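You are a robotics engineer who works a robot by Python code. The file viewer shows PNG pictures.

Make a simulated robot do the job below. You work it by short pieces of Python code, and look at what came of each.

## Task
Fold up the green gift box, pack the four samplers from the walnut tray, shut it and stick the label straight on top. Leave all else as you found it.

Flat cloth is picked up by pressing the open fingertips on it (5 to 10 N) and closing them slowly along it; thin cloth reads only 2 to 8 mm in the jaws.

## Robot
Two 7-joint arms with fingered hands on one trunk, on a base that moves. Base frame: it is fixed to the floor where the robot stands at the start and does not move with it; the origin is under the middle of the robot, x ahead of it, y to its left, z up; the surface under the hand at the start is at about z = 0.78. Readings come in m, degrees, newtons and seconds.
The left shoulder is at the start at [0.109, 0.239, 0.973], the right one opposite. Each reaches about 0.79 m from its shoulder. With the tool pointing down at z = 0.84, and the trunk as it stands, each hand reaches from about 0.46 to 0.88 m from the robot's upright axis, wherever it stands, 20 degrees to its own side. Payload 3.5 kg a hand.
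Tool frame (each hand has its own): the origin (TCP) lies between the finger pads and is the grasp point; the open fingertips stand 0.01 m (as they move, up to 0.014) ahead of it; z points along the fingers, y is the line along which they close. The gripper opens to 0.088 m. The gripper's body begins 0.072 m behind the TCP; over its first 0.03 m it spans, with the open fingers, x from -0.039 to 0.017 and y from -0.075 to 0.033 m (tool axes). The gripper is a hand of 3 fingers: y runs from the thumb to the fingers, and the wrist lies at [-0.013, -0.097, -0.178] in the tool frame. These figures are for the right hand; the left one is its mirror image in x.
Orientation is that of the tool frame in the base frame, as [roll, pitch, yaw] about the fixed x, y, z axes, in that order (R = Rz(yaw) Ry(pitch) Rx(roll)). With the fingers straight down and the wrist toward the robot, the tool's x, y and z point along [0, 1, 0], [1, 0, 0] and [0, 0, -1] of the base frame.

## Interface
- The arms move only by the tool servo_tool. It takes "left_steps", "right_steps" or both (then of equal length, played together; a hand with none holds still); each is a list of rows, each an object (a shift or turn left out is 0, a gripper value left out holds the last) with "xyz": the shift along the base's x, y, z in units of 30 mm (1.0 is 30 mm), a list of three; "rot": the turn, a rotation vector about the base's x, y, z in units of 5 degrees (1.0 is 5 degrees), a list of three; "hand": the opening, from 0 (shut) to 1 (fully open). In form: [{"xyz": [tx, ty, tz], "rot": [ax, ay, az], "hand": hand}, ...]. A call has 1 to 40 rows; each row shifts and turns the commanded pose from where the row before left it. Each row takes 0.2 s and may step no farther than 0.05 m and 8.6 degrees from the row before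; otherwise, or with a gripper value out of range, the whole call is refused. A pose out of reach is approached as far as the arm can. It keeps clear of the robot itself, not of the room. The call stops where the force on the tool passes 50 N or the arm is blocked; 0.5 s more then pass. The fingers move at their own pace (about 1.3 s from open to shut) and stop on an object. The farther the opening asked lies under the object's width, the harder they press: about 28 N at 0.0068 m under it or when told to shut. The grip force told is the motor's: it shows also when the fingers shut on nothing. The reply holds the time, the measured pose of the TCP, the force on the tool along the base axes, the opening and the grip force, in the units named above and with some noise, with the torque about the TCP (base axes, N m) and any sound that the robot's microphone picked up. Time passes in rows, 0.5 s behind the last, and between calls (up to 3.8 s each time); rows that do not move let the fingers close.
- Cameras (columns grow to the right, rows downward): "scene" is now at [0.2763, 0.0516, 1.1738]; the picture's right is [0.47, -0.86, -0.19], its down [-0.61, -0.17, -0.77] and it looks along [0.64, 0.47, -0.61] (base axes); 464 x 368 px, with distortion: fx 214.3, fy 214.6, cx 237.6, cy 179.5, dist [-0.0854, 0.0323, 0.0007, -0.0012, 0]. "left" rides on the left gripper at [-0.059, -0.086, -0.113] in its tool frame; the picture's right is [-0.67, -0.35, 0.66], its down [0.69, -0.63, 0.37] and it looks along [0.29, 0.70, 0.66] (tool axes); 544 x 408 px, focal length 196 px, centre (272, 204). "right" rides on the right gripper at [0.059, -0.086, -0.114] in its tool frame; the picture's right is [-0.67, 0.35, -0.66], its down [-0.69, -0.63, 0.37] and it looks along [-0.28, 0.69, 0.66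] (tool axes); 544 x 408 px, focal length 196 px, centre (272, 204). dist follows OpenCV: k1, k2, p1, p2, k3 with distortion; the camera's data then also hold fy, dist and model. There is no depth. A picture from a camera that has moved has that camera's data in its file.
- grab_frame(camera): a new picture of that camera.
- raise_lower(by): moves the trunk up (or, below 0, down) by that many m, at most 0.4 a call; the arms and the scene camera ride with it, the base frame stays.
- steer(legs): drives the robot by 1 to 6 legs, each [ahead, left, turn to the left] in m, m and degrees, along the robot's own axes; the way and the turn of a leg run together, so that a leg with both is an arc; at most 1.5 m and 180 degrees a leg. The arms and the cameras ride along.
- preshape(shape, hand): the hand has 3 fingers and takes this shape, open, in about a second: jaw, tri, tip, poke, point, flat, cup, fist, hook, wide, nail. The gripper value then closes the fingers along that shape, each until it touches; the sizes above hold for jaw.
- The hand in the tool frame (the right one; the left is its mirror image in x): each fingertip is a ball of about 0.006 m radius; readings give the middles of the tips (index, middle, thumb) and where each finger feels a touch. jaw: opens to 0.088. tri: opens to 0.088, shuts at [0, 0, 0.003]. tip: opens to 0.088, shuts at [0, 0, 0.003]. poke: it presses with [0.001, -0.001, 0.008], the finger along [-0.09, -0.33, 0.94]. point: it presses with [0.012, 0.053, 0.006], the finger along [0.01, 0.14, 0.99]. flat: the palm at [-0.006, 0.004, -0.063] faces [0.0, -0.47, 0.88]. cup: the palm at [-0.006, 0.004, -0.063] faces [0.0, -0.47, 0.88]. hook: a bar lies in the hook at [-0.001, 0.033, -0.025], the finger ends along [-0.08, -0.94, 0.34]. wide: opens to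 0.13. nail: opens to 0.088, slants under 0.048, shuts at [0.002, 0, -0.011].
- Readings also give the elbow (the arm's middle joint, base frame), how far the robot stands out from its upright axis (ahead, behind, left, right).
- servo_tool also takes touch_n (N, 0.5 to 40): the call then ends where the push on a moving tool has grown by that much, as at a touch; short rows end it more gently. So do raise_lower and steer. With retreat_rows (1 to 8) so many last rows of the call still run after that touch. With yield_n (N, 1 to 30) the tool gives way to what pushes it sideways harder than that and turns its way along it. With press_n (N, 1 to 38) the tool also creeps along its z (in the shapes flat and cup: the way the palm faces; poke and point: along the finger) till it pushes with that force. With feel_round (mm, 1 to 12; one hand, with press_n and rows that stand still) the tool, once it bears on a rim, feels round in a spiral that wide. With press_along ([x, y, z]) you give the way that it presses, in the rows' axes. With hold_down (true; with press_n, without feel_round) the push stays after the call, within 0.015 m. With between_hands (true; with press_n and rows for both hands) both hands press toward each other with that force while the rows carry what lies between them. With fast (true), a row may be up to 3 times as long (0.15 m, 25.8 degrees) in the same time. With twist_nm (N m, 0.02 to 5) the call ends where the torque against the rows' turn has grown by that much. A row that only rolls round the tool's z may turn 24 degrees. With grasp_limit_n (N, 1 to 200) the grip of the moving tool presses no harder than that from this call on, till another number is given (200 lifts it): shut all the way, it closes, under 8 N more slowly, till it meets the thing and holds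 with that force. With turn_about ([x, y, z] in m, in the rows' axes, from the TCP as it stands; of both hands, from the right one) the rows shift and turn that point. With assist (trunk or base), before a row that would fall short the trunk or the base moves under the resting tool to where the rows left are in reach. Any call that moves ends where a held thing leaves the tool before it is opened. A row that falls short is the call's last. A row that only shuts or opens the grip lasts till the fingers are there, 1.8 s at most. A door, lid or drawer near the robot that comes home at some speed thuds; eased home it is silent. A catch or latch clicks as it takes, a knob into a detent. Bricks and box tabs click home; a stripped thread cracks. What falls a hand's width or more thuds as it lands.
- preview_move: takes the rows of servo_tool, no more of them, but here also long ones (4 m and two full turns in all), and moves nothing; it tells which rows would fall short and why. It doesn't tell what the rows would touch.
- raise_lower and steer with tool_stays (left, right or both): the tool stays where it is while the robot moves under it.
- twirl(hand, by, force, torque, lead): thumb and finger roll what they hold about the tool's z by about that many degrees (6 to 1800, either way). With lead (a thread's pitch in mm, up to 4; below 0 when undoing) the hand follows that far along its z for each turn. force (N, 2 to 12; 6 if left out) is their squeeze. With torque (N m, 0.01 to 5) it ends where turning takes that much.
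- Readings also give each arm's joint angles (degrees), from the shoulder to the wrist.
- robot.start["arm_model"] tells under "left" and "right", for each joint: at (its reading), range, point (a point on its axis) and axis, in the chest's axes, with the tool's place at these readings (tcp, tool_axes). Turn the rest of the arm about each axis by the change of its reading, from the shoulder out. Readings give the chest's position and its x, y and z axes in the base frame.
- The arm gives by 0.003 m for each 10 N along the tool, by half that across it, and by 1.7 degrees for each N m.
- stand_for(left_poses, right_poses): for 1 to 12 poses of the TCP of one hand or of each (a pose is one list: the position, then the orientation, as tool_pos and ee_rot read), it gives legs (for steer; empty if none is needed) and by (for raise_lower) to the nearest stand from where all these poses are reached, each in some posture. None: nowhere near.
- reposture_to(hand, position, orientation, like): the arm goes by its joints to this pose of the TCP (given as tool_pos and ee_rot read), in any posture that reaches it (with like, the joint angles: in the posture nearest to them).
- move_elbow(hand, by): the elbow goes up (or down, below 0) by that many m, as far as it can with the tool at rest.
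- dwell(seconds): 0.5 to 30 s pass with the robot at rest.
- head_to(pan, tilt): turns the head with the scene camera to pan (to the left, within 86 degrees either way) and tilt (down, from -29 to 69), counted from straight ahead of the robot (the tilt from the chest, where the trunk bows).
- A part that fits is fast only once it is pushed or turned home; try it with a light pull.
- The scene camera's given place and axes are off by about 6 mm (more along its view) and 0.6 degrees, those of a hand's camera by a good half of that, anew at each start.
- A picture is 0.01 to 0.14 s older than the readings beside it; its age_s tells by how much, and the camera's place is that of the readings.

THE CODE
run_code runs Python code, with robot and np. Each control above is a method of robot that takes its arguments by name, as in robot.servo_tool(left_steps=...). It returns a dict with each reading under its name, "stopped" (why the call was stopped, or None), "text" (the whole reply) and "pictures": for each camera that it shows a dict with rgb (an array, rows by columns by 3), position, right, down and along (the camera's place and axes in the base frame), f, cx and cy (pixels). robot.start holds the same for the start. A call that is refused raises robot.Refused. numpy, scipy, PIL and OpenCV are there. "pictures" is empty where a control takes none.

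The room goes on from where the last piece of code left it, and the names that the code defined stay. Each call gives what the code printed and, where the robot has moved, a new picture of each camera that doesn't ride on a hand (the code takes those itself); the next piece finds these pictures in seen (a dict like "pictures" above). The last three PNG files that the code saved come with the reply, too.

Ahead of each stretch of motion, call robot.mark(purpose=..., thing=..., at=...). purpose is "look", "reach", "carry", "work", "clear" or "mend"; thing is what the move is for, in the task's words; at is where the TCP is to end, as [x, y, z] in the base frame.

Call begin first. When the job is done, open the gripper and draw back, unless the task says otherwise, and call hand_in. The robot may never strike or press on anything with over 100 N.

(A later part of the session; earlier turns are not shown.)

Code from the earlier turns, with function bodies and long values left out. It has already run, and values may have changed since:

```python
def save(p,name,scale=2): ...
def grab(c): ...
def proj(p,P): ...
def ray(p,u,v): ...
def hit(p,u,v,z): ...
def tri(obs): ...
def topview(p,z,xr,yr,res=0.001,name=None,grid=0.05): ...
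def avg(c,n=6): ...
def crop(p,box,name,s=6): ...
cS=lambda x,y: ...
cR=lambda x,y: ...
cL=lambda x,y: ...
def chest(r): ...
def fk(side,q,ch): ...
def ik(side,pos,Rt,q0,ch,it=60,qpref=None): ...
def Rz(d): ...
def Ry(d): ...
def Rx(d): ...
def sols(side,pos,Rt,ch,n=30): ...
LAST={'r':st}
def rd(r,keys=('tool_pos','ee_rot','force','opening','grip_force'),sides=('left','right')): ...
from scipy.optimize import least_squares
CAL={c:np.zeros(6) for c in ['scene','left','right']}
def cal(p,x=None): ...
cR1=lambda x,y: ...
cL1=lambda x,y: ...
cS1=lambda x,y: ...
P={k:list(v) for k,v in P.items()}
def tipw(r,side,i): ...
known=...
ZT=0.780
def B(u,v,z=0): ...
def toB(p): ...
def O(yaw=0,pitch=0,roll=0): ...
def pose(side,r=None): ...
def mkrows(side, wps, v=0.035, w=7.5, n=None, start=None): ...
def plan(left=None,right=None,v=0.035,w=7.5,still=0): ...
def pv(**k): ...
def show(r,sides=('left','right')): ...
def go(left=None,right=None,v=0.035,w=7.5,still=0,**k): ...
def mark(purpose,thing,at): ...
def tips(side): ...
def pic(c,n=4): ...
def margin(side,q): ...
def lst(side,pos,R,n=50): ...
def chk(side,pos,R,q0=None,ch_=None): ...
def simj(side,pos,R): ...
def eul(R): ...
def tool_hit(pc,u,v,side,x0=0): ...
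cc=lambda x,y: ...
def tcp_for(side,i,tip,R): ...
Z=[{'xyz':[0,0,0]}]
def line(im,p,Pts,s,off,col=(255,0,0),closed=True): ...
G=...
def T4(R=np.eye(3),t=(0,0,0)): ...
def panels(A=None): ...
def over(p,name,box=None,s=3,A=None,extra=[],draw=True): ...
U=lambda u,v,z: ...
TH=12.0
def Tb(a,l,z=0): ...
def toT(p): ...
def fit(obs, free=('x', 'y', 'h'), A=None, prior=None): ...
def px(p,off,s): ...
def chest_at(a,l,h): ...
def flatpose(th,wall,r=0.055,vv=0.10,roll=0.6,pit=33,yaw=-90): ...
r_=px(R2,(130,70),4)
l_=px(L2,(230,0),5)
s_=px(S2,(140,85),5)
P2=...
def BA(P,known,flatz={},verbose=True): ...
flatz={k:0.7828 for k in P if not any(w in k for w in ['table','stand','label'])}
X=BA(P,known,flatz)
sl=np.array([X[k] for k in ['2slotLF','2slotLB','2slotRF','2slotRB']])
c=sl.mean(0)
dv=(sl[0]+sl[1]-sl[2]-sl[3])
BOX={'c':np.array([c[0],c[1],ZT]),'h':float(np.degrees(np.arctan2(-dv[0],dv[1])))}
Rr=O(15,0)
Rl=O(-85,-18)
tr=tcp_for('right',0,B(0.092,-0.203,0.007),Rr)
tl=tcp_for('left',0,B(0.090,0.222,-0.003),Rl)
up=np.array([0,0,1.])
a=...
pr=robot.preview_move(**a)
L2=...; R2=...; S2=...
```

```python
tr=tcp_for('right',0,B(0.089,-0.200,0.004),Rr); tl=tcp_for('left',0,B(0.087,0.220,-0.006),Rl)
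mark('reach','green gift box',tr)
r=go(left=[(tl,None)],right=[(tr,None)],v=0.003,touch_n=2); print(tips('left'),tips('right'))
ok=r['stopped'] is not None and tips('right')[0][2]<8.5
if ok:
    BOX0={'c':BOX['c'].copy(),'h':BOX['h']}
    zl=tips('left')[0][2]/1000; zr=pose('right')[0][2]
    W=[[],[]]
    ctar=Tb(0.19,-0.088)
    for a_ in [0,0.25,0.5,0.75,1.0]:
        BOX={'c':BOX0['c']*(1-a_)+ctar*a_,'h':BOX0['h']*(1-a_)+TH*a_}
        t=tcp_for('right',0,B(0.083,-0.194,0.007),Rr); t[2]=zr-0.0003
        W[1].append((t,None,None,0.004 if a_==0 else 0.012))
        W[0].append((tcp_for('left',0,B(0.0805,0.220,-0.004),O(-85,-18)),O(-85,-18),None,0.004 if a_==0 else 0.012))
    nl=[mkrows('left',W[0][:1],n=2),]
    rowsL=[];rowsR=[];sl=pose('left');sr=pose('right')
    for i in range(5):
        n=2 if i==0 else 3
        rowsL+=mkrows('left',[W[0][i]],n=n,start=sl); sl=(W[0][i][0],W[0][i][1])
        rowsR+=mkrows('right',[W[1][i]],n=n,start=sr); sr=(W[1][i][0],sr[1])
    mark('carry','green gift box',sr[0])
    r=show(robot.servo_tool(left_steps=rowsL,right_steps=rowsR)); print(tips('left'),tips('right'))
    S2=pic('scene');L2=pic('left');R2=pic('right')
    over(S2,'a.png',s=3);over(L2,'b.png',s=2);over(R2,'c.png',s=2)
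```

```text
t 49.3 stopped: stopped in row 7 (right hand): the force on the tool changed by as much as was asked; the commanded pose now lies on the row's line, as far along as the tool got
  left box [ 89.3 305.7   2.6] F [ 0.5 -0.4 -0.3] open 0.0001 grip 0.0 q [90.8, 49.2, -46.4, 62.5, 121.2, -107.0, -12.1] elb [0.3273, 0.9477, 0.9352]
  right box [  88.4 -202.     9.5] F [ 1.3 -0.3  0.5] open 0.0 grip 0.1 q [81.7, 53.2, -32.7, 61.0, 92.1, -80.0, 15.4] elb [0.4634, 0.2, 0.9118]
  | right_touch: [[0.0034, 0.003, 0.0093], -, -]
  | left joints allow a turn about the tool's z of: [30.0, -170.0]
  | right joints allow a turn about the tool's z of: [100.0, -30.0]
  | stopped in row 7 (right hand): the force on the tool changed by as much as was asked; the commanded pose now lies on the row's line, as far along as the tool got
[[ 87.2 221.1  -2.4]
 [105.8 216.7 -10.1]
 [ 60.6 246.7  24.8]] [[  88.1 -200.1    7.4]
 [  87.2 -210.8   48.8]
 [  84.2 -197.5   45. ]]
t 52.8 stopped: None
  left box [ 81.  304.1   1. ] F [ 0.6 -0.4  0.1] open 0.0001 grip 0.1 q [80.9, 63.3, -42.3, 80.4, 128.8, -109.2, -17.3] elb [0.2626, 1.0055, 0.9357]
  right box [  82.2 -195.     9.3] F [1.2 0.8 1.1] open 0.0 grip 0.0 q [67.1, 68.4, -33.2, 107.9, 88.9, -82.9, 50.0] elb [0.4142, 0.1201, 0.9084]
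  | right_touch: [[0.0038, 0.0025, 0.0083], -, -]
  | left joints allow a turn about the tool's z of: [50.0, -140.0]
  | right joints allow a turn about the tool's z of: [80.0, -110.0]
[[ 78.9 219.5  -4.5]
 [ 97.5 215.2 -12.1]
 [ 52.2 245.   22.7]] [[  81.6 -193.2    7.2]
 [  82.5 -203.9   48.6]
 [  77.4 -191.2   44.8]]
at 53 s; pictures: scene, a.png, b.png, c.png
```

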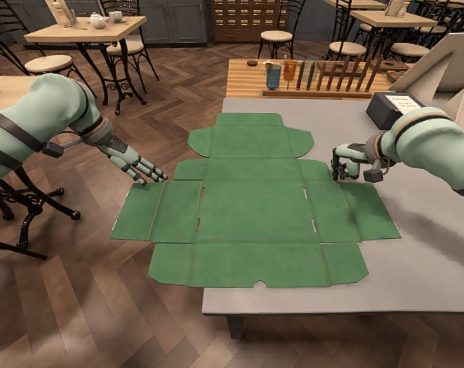

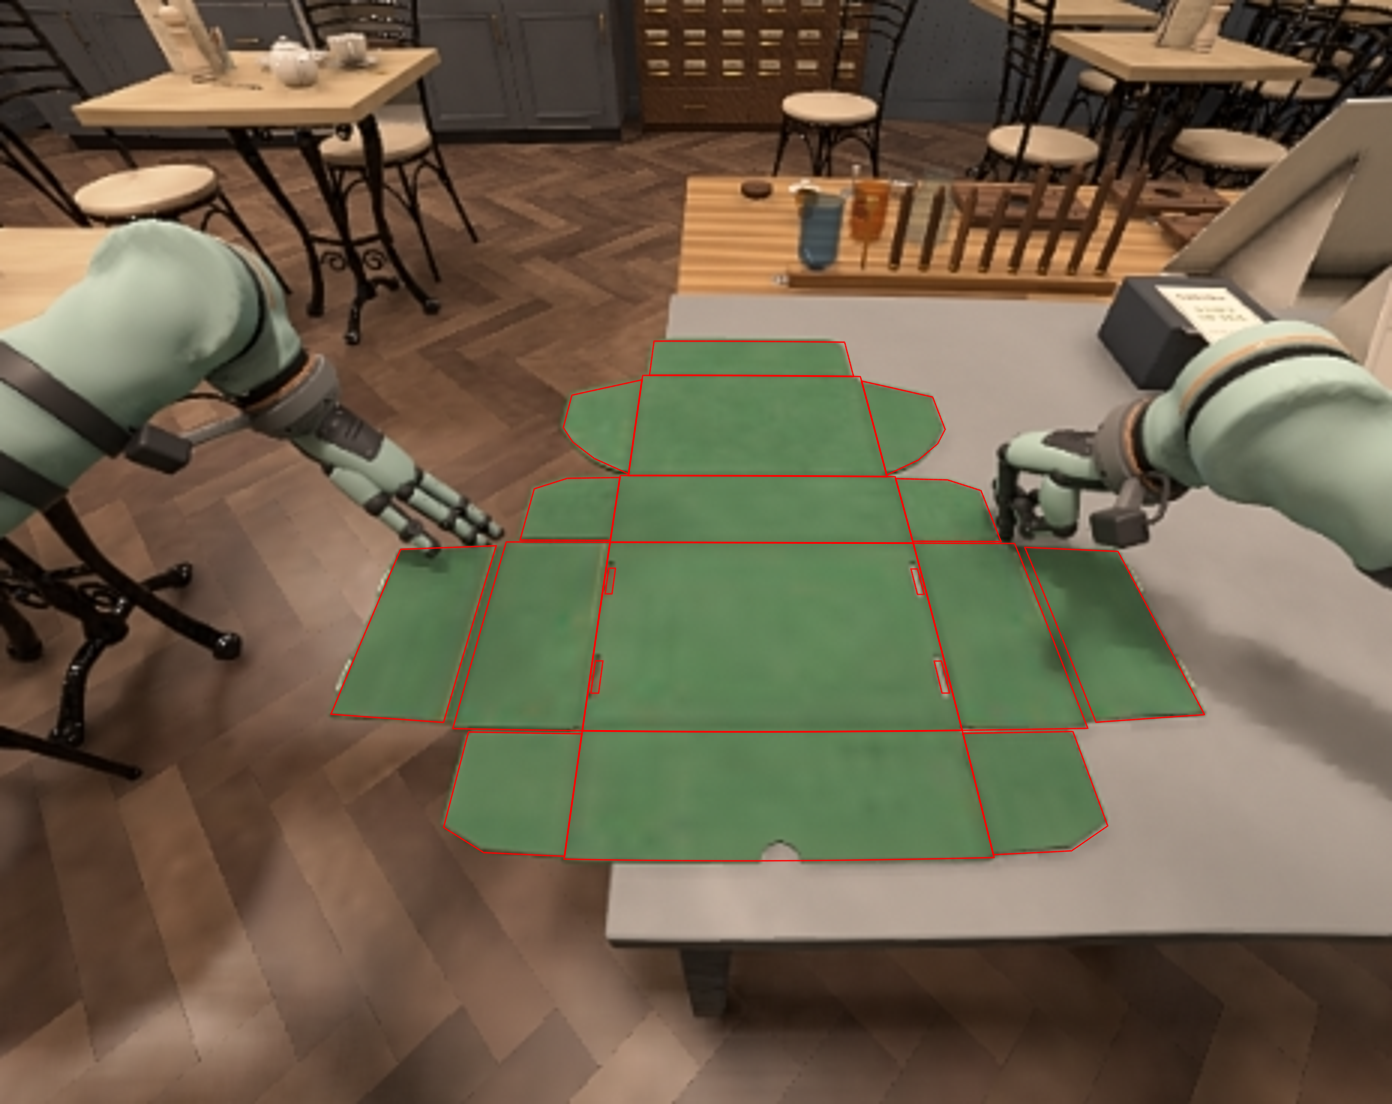

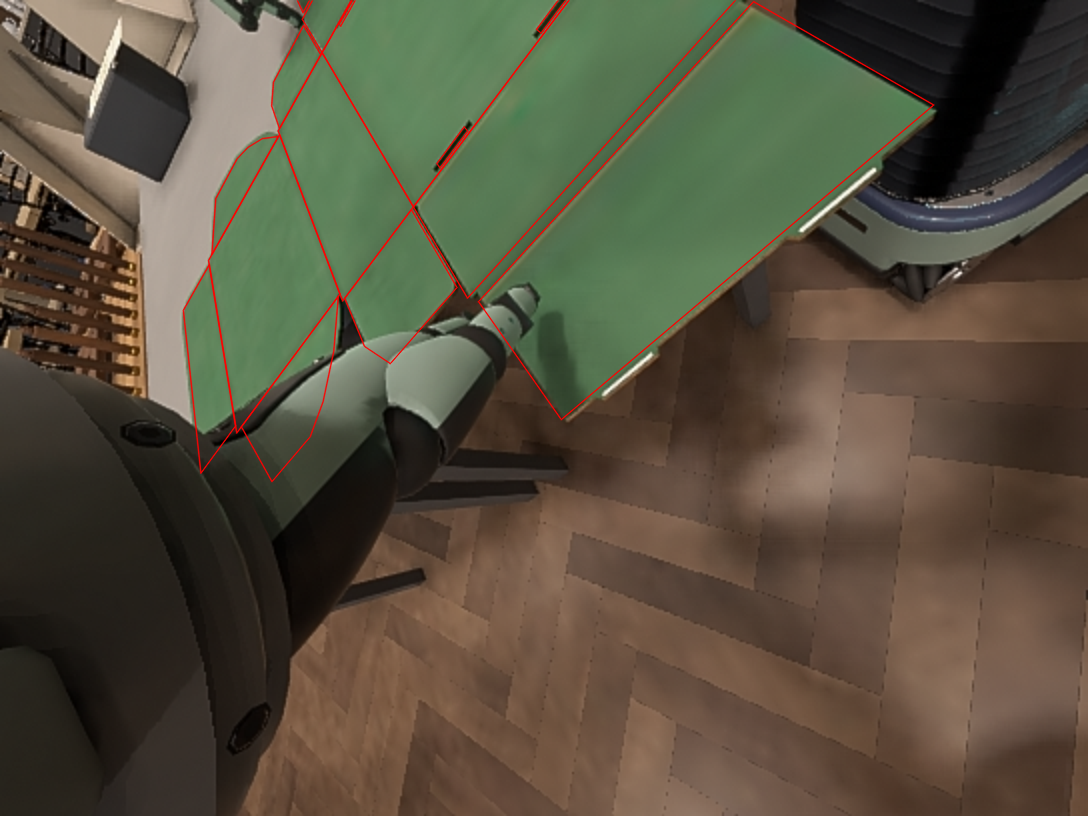

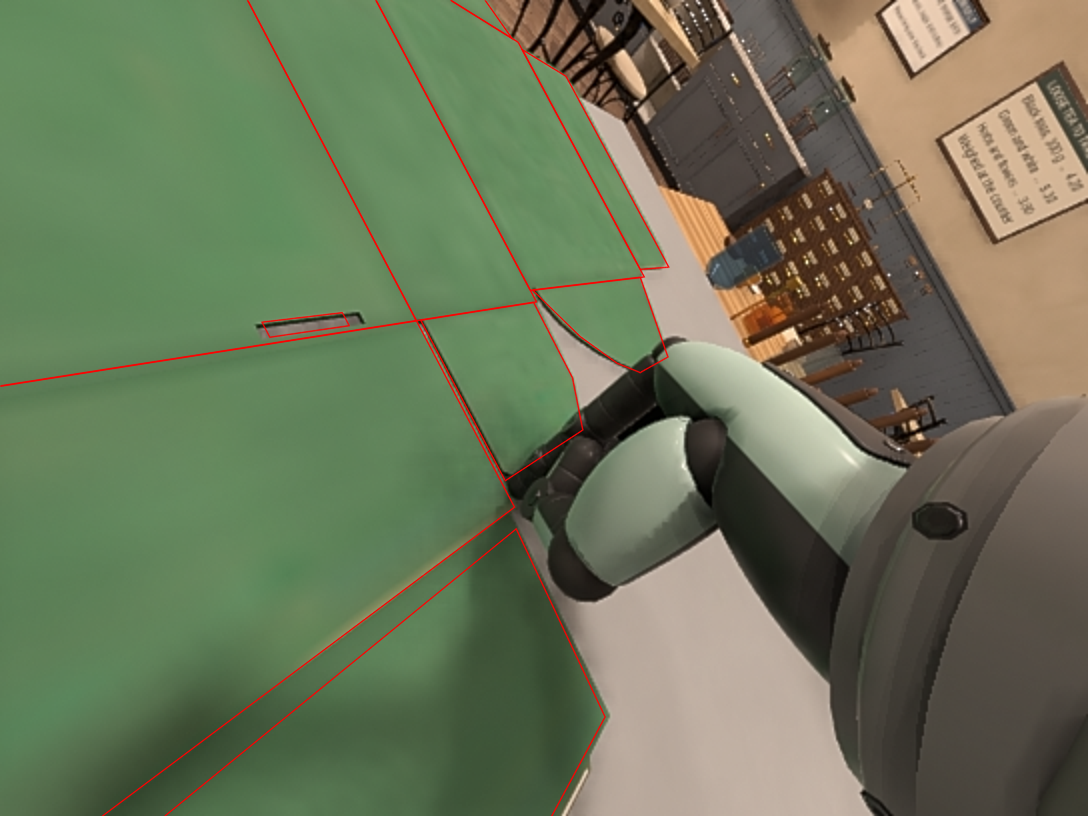

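```python
over(S2,'a.png',(70,100,190,200),10,draw=False)
def toolgrid(pc,side,name,box,s,x0=0.0):
    p,R=pose(side); ex=[]
    for y in np.arange(-0.1,0.101,0.02): ex.append([p+R@[x0,y,-0.18],p+R@[x0,y,0.0]])
    for z in np.arange(-0.18,0.001,0.02): ex.append([p+R@[x0,-0.1,z],p+R@[x0,0.1,z]])
    over(pc,name,box,s,extra=ex,draw=False)
toolgrid(S2,'left','b.png',(70,100,190,200),10,0.0)
```

```text
at 53 s; pictures: a.png, b.png
```

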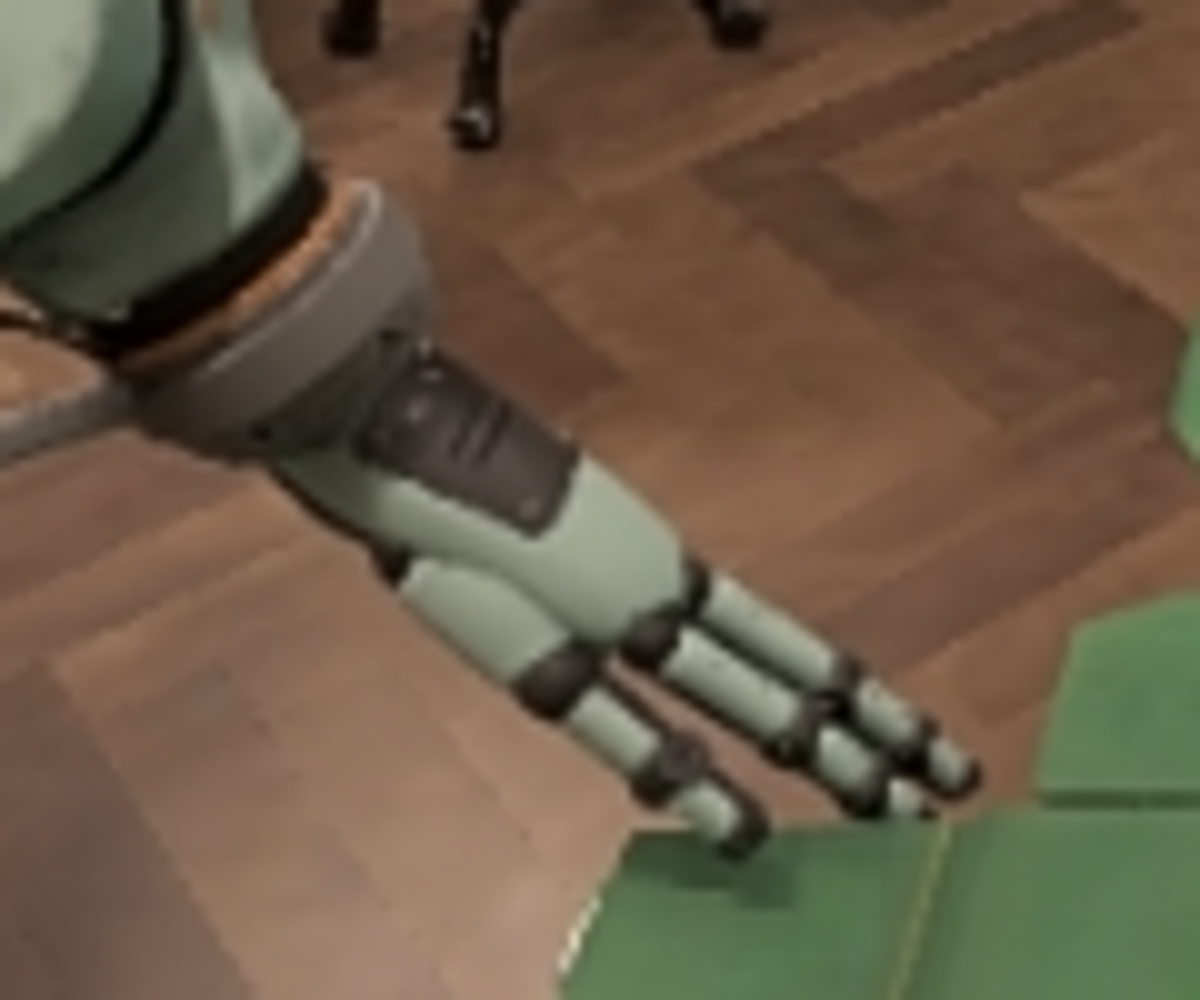

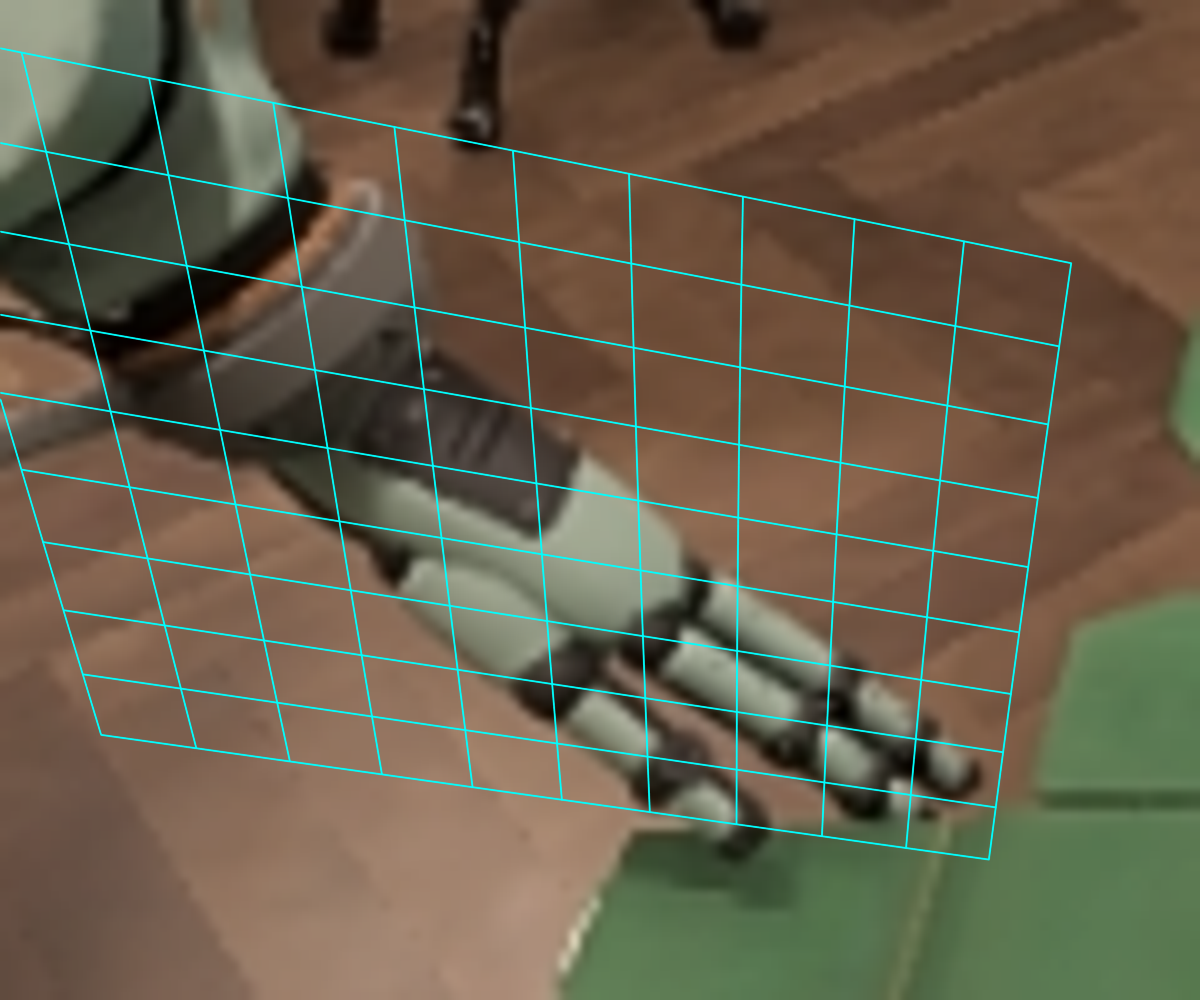

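```python
tipF=np.array([0.0089,0.0842,-0.0111])
def flatpose(th,wall,r=0.066,vv=0.105,roll=1.0,pit=40,yaw=-90,n=0.0085):
    s=1 if wall=='b' else -1
    t=np.radians(th); tip=B(s*(0.078+r*np.cos(t)+n*np.sin(t)),vv,0.0028+r*np.sin(t)-n*np.cos(t))
    Rr=Rz(BOX['h'])@Ry(-s*max(th,0)*roll)@Rz(-BOX['h'])@O(yaw,pit)
    return tip-Rr@tipF,Rr
ch=chest(LAST['r'])
q=np.array([70,30,-10,40,135,-110,-50.])
for th in [-8,15,30,45,60,75,90,105,120]:
    p,R=flatpose(th,'b'); q,e=ik('left',p,R,q,ch); print(th,np.round(q),round(e,4),'cam',np.round(toB(p+R@[-0.059,-0.086,-0.113]),3),'el',np.round(toB(fk('left',q,ch)[2][3]),2))
Rh=O(35,15); th_=tcp_for('right',0,B(-0.008,-0.01,0.009),Rh); print(chk('right',th_,Rh))
p1=flatpose(-8,'b',vv=0.225); p0=(tcp_for('left',1,B(0.155,0.235,-0.008),O(-88,-10)),O(-88,-10))
pin=flatpose(-8,'b')
a=plan(left=[p0,p1],right=[(pose('right')[0]+U(0.003,-0.003,0.025),None),(th_+U(0.02,-0.03,0.04),Rh),(th_+[0,0,0.008],None)])
print(robot.preview_move(**a)['text'])
print(robot.preview_move(**plan(left=[p0,p1,pin]+[flatpose(t,'b') for t in (15,30,45,60,75,90,105,120)]))['text'])
```

```text
-8 [  74.   28.   -5.   31.  139. -110.  -60.] 0.0 cam [ 0.074  0.301 -0.046] el [-0.14  0.33  0.05]
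15 [  72.   28.   -3.   40.  136. -106.  -70.] 0.0 cam [ 0.086  0.301 -0.036] el [-0.14  0.34  0.04]
30 [  70.   28.    0.   48.  133. -102.  -80.] 0.0001 cam [ 0.096  0.301 -0.033] el [-0.15  0.34  0.03]
45 [ 67.  27.   4.  56. 130. -99. -91.] 0.0001 cam [ 0.105  0.301 -0.027] el [-0.16  0.34  0.02]
60 [  64.   26.    7.   64.  128.  -97. -102.] 0.0001 cam [ 0.112  0.301 -0.019] el [-0.17  0.34  0.  ]
75 [  61.   24.   11.   71.  127.  -96. -113.] 0.0001 cam [ 0.116  0.301 -0.009] el [-0.18  0.34 -0.01]
90 [  58.   21.   14.   77.  126.  -97. -124.] 0.0001 cam [0.118 0.301 0.001] el [-0.19  0.33 -0.03]
105 [  55.   18.   18.   83.  127.  -99. -136.] 0.0001 cam [0.117 0.301 0.011] el [-0.21  0.32 -0.04]
120 [  53.   15.   21.   87.  129. -102. -149.] 0.0 cam [0.113 0.301 0.021] el [-0.22  0.31 -0.05]
q [ 69  50 -43 130  62 -89  74] m 13 err 0.000 elb [-0.17 -0.37  0.07]
left hand would fall short: row 8, 9 (row 8: the arm is stretched; short by 0.011 m and 7.0 degrees; the last pose is in reach with the trunk moved by -0.05 m; with assist the robot looks for a place from which the rows are in reach)
left fingertips at the last pose, as now bent (base frame): [[0.599, 0.844, 0.77], [0.62, 0.839, 0.772], [0.568, 0.876, 0.762]]
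right fingertips at the last pose, as now bent (base frame): [[0.522, 0.577, 0.797], [0.52, 0.56, 0.836], [0.511, 0.57, 0.832]]
left hand would fall short: row 8, 9 (row 8: the arm is stretched; short by 0.011 m and 7.0 degrees; another posture of the arm reaches the last pose; with assist the robot looks for a place from which the rows are in reach)
left fingertips at the last pose, as now bent (base frame): [[0.56, 0.713, 0.825], [0.551, 0.702, 0.84], [0.57, 0.754, 0.808]]
at 53 s; pictures: scene
```

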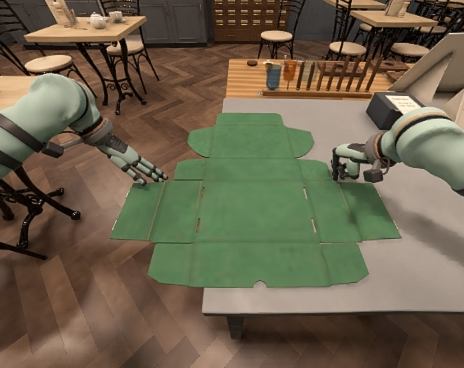

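```python
def segdist(a,b,c,d):
    s=np.linspace(0,1,25); A=a+s[:,None]*(b-a); C=c+s[:,None]*(d-c); return np.linalg.norm(A[:,None]-C[None],axis=2).min()
e0,e1=B(-0.07,0.285),B(0.07,0.285)
for qp in [None,np.array([90,50,-60,60,150,-90,-60.])]:
  for pit in [40,34]:
    q=np.array(LAST['r']['left_joint angles'])
    for th in [-8,30,60,90,120]:
        p,R=flatpose(th,'b',pit=pit); q,e=ik('left',p,R,q,ch,60,qp); P_=fk('left',q,ch)[2]
        print(pit,th,np.round(q),round(e,3),'el',np.round(toB(P_[3]),2),'j5',np.round(toB(P_[4]),2),'j6',np.round(toB(P_[5]),2),'d',round(segdist(P_[4],P_[5],e0,e1),3),round(segdist(P_[5],P_[6],e0,e1),3))
```

```text
40 -8 [  75.   32.  -21.   32.  152. -104.  -64.] 0.0 el [-0.14  0.34  0.06] j5 [-0.05  0.36  0.02] j6 [ 0.15  0.35 -0.  ] d 0.069 0.078
40 30 [ 70.  35. -15.  48. 144. -93. -86.] 0.0 el [-0.15  0.37  0.04] j5 [-0.06  0.37  0.03] j6 [0.14 0.35 0.04] d 0.082 0.08
40 60 [  64.   34.   -7.   64.  138.  -86. -109.] 0.0 el [-0.17  0.38  0.02] j5 [-0.08  0.38  0.02] j6 [0.11 0.35 0.06] d 0.09 0.079
40 90 [  57.   31.    1.   77.  135.  -84. -132.] 0.0 el [-0.2   0.38 -0.01] j5 [-0.1   0.38 -0.  ] j6 [0.08 0.35 0.07] d 0.086 0.076
40 120 [  50.   25.    9.   87.  135.  -88. -157.] 0.0 el [-0.23  0.36 -0.04] j5 [-0.13  0.36 -0.03] j6 [0.04 0.35 0.06] d 0.073 0.069
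34 -8 [  74.   35.  -23.   39.  147. -101.  -60.] 0.0 el [-0.14  0.36  0.06] j5 [-0.05  0.37  0.03] j6 [0.15 0.35 0.02] d 0.075 0.077
34 30 [ 68.  38. -16.  58. 137. -87. -81.] 0.0 el [-0.16  0.38  0.04] j5 [-0.06  0.38  0.03] j6 [0.12 0.35 0.06] d 0.091 0.079
34 60 [  60.   36.   -7.   73.  130.  -78. -104.] 0.0 el [-0.19  0.39  0.01] j5 [-0.09  0.39  0.02] j6 [0.09 0.35 0.08] d 0.096 0.077
34 90 [  52.   31.    3.   85.  127.  -76. -130.] 0.0 el [-0.22  0.38 -0.03] j5 [-0.12  0.38 -0.01] j6 [0.05 0.35 0.07] d 0.084 0.074
34 120 [  46.   22.   11.   92.  131.  -81. -159.] 0.0 el [-0.25  0.35 -0.06] j5 [-0.15  0.36 -0.04] j6 [0.02 0.35 0.05] d 0.068 0.059
40 -8 [  77.   35.  -33.   32.  162. -100.  -68.] 0.0 el [-0.13  0.35  0.06] j5 [-0.04  0.37  0.03] j6 [ 0.15  0.35 -0.  ] d 0.072 0.079
40 30 [ 74.  42. -36.  48. 162. -84. -96.] 0.0 el [-0.15  0.39  0.07] j5 [-0.05  0.39  0.05] j6 [0.14 0.35 0.04] d 0.09 0.08
40 60 [  66.   44.  -24.   64.  152.  -75. -118.] 0.0 el [-0.17  0.41  0.05] j5 [-0.07  0.4   0.04] j6 [0.11 0.35 0.06] d 0.097 0.079
40 90 [  57.   38.   -8.   77.  142.  -75. -139.] 0.0 el [-0.2   0.4   0.01] j5 [-0.1   0.4   0.01] j6 [0.08 0.35 0.07] d 0.097 0.076
40 120 [  50.   28.    5.   87.  138.  -83. -160.] 0.0 el [-0.23  0.37 -0.04] j5 [-0.13  0.37 -0.02] j6 [0.04 0.35 0.06] d 0.08 0.069
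34 -8 [ 77.  40. -42.  39. 162. -94. -67.] 0.0 el [-0.14  0.37  0.08] j5 [-0.04  0.38  0.05] j6 [0.15 0.35 0.02] d 0.081 0.077
34 30 [ 73.  47. -38.  58. 155. -75. -92.] 0.0 el [-0.16  0.41  0.08] j5 [-0.06  0.41  0.06] j6 [0.12 0.35 0.06] d 0.099 0.079
34 60 [  63.   47.  -23.   74.  143.  -66. -114.] 0.0 el [-0.19  0.43  0.04] j5 [-0.09  0.42  0.04] j6 [0.09 0.35 0.08] d 0.101 0.077
34 90 [  52.   38.   -6.   85.  134.  -67. -136.] 0.0 el [-0.22  0.41 -0.01] j5 [-0.12  0.4   0.  ] j6 [0.05 0.35 0.07] d 0.094 0.074
34 120 [  46.   25.    8.   92.  132.  -78. -161.] 0.0 el [-0.25  0.36 -0.06] j5 [-0.15  0.37 -0.04] j6 [0.02 0.35 0.05] d 0.072 0.059
at 53 s; pictures: none, as the robot has not moved
```

```python
p0=(tcp_for('left',1,B(0.150,0.228,-0.010),O(-85,-12)),O(-85,-12))
p1=flatpose(-10,'b',vv=0.218,yaw=-76,pit=30,r=0.07); p2=flatpose(-10,'b',vv=0.16,yaw=-85,pit=36,r=0.068); pin=flatpose(-7,'b',pit=38)
a=plan(left=[p0,p1,p2,pin],right=[(pose('right')[0]+U(0.003,-0.003,0.025),None),(th_+U(0.02,-0.03,0.04),Rh),(th_+[0,0,0.008],None)],v=0.028)
pr=robot.preview_move(**a);print(pr['text'])
if 'every row is in reach' in pr['text']:
    mark('reach','green gift box, back wall',pin[0])
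    r=show(robot.servo_tool(**a)); print(tips('left'),tips('right'))
    if not r['stopped']:
        mark('work','green gift box, hold the base',th_)
        r=show(robot.servo_tool(right_steps=[{'xyz':[0,0,-0.1]}]*2+Z*3,press_n=12,press_along=[0,0,-1],hold_down=True)); print(tips('right'))
    S2=pic('scene');L2=pic('left');R2=pic('right')
    over(S2,'a.png',s=3);over(L2,'b.png',s=2);over(R2,'c.png',s=2)
```

```text
every row is in reach
left fingertips at the last pose, as now bent (base frame): [[0.624, 0.726, 0.772], [0.645, 0.721, 0.773], [0.593, 0.759, 0.765]]
right fingertips at the last pose, as now bent (base frame): [[0.522, 0.577, 0.796], [0.52, 0.56, 0.835], [0.511, 0.57, 0.831]]
t 55.9 stopped: None
  left box [133.4 166.2 -76.4] F [-0.2  0.4 -0.6] open 0.0001 grip 0.1 q [72.2, 31.7, -15.0, 39.0, 144.3, -103.9, -59.0] elb [0.3146, 0.9024, 0.8232]
  right box [ -6.6 -11.2  17.9] F [ 1.   0.2 -0.9] open 0.0 grip 0.2 q [70.5, 50.7, -43.0, 131.2, 64.1, -89.9, 75.6] elb [0.4424, 0.1905, 0.8549]
  | left_touch: [-, [0.0092, 0.0643, -0.0472], -]
  | left joints allow a turn about the tool's z of: [10.0, -210.0]
  | right joints allow a turn about the tool's z of: [50.0, -290.0]
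[[124.1 114.4 -10. ]
 [143.1 104.7  -7.9]
 [ 99.7 152.4 -17.6]] [[ -7.1  -9.2  15.9]
 [-12.9 -25.9  54.9]
 [-19.6 -13.8  51.4]]
t 57.4 stopped: None
  left box [132.6 165.5 -75.6] F [ 0.1  0.3 -1.5] open 0.0001 grip 0.0 q [72.4, 31.6, -15.0, 38.4, 144.3, -104.1, -59.4] elb [0.3145, 0.9043, 0.8287]
  right box [ -8.5 -12.   10.3] F [-0.6 -0.8 14.3] open 0.0 grip 0.0 q [68.9, 50.4, -43.3, 130.8, 61.8, -88.2, 74.4] elb [0.436, 0.1935, 0.8487]
  | left_mean force: [0.33, -0.09, -1.2]
  | left_touch: [-, [0.0079, 0.0657, -0.0494], -]
  | right_mean force: [-0.29, -1.17, 15.34]
  | right_still pressing with: 12
  | right_touch: [[0.0043, 0.0027, 0.0091], -, -]
  | right joints allow a turn about the tool's z of: [50.0, -290.0]
[[ -9.   -9.4   7.2]
 [-15.  -26.9  47.2]
 [-21.6 -14.8  43.8]]
at 57 s; pictures: scene, a.png, b.png, c.png
```

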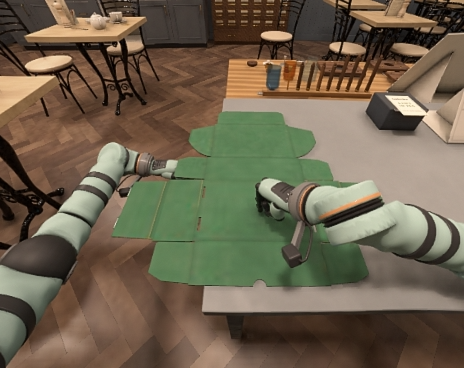

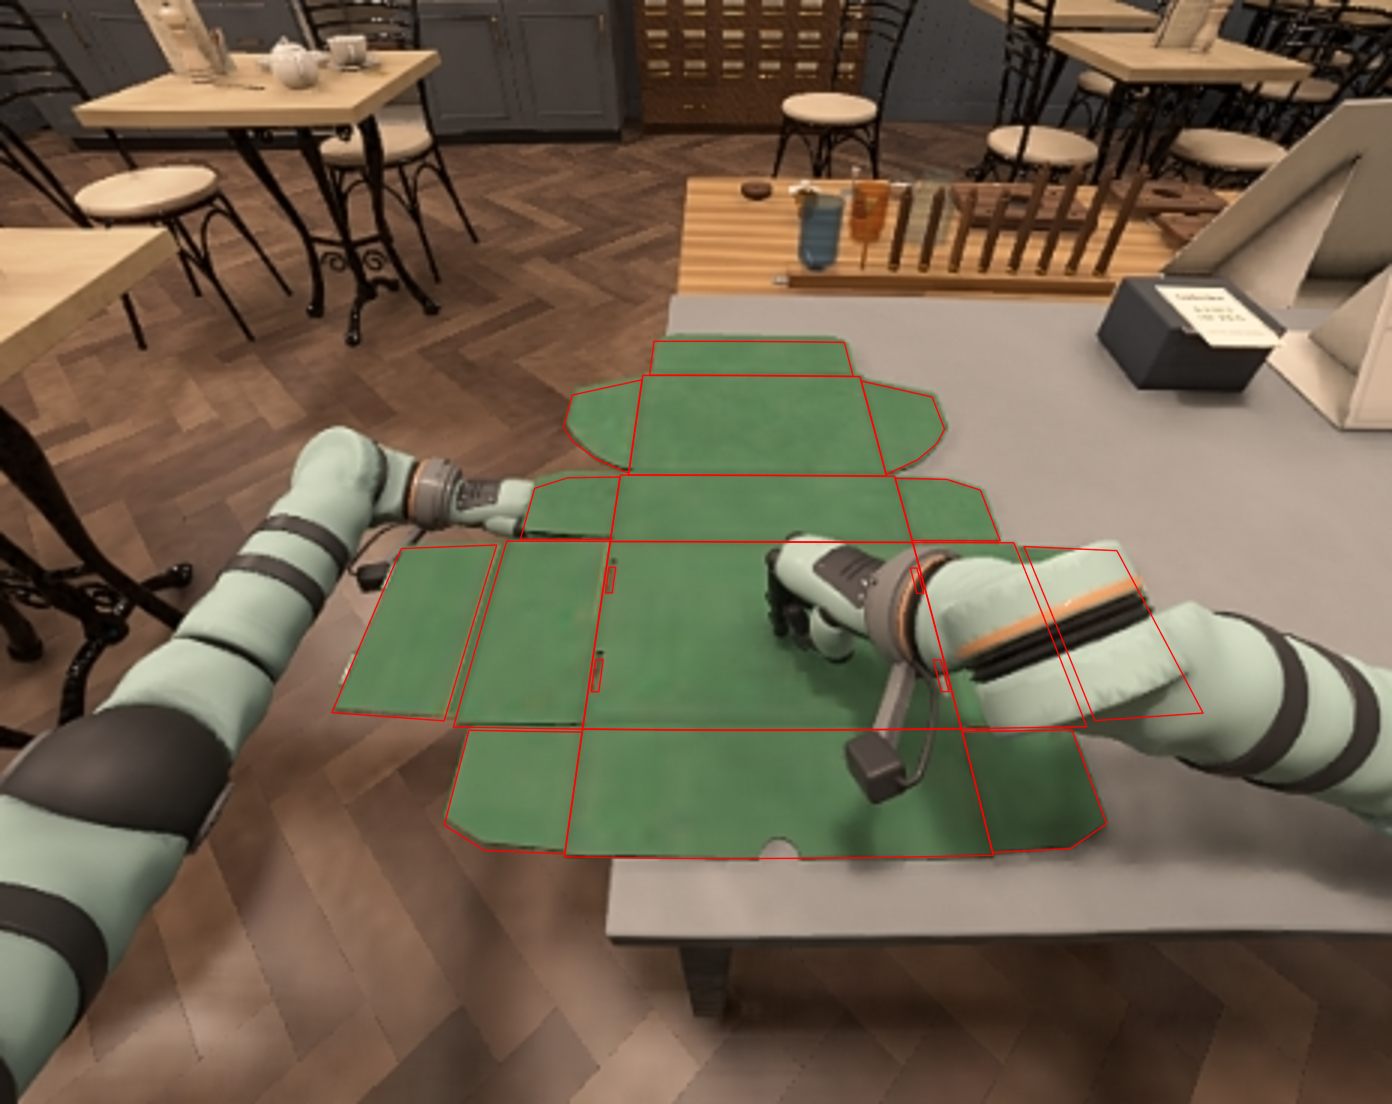

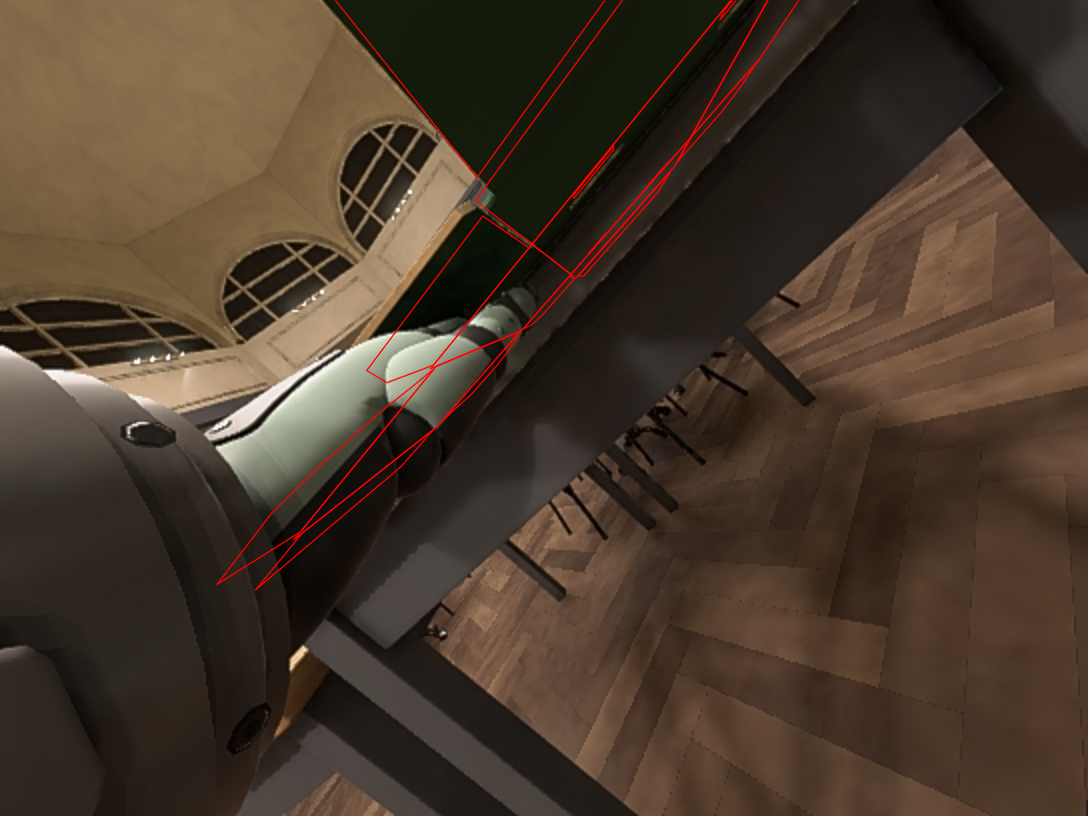

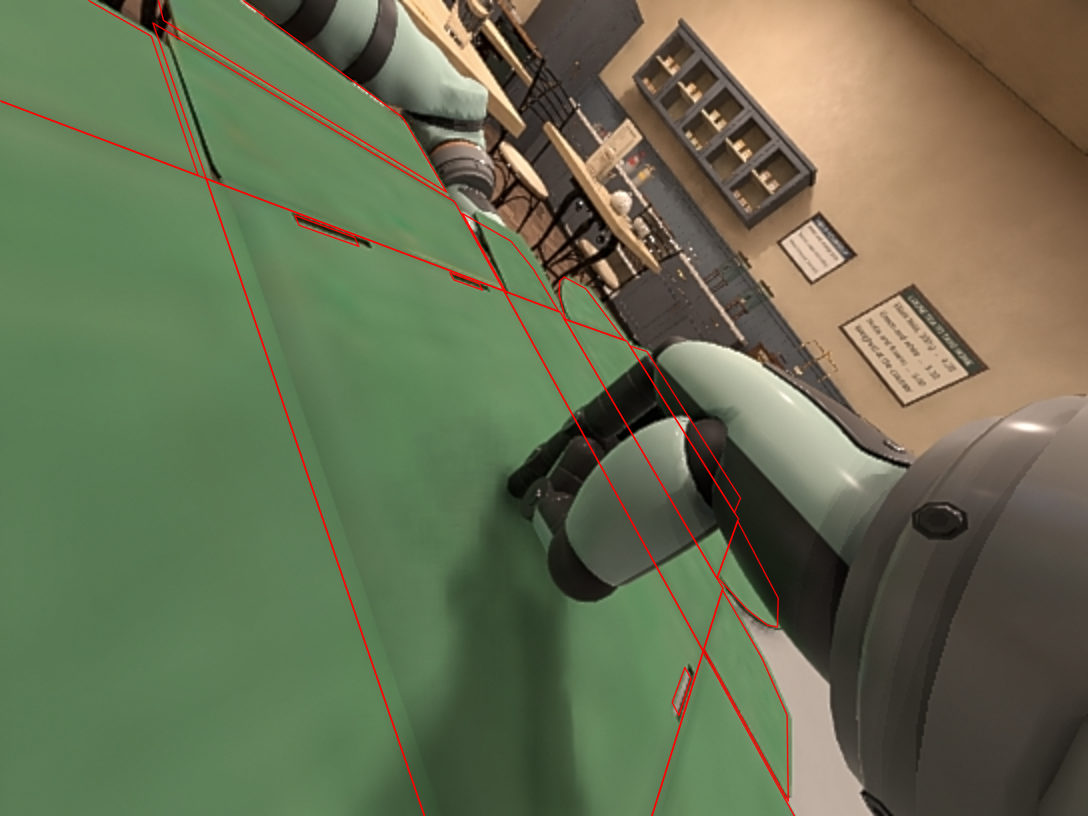

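```python
print(LAST['r']['left_fingertips'])
tipF=np.array(LAST['r']['left_fingertips'][1])
W=[flatpose(t,'b',pit=pt,vv=0.104) for t,pt in [(0,41),(7,43),(15,45),(22,46),(30,46),(37,46),(45,46),(52,46),(60,46),(67,46),(75,46),(82,46),(89,46),(96,46)]]
a=plan(left=W,w=8.3)
pr=robot.preview_move(**a);print(pr['text'],len(a['left_steps']))
if 'every row is in reach' in pr['text']:
    mark('work','green gift box, back wall',W[-1][0])
    r=show(robot.servo_tool(**a)); print(tips('left'),tips('right'))
    S2=pic('scene');L2=pic('left');R2=pic('right')
    A={'b':96}
    over(S2,'a.png',s=3,A=A);over(L2,'b.png',s=2,A=A);over(R2,'c.png',s=2,A=A)
```

```text
[[-0.0094, 0.0816, -0.0209], [0.0091, 0.0887, -0.0165], [-0.0337, 0.0468, -0.0382]]
every row is in reach
left fingertips at the last pose, as now bent (base frame): [[0.587, 0.717, 0.832], [0.585, 0.707, 0.851], [0.594, 0.756, 0.81]] 14
t 60.7 stopped: None
  left box [156.8 154.1  70.4] F [ 2.9  1.4 -0.4] open 0.0001 grip 0.1 q [62.8, 22.9, 12.2, 69.3, 133.9, -102.9, -131.5] elb [0.287, 0.8789, 0.7782]
  right box [ -7.6 -11.3   9.8] F [-0.7 -1.9  9.8] open 0.0 grip 0.0 q [68.6, 50.3, -43.5, 130.9, 61.2, -88.1, 74.4] elb [0.4342, 0.1897, 0.8498]
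  | left_touch: [-, [0.014, 0.0956, -0.0269], -]
  | right_still pressing with: 12
  | right_touch: [[0.0057, -0.0067, 0.0046], -, -]
  | left joints allow a turn about the tool's z of: [350.0, -200.0]
[[ 84.9 112.7  53.1]
 [ 74.1 106.8  71.2]
 [100.7 149.2  30.3]] [[-16.6 -13.6   9.6]
 [-14.  -26.1  46.7]
 [-20.7 -14.1  43.2]]
at 61 s; pictures: scene, a.png, b.png, c.png
```

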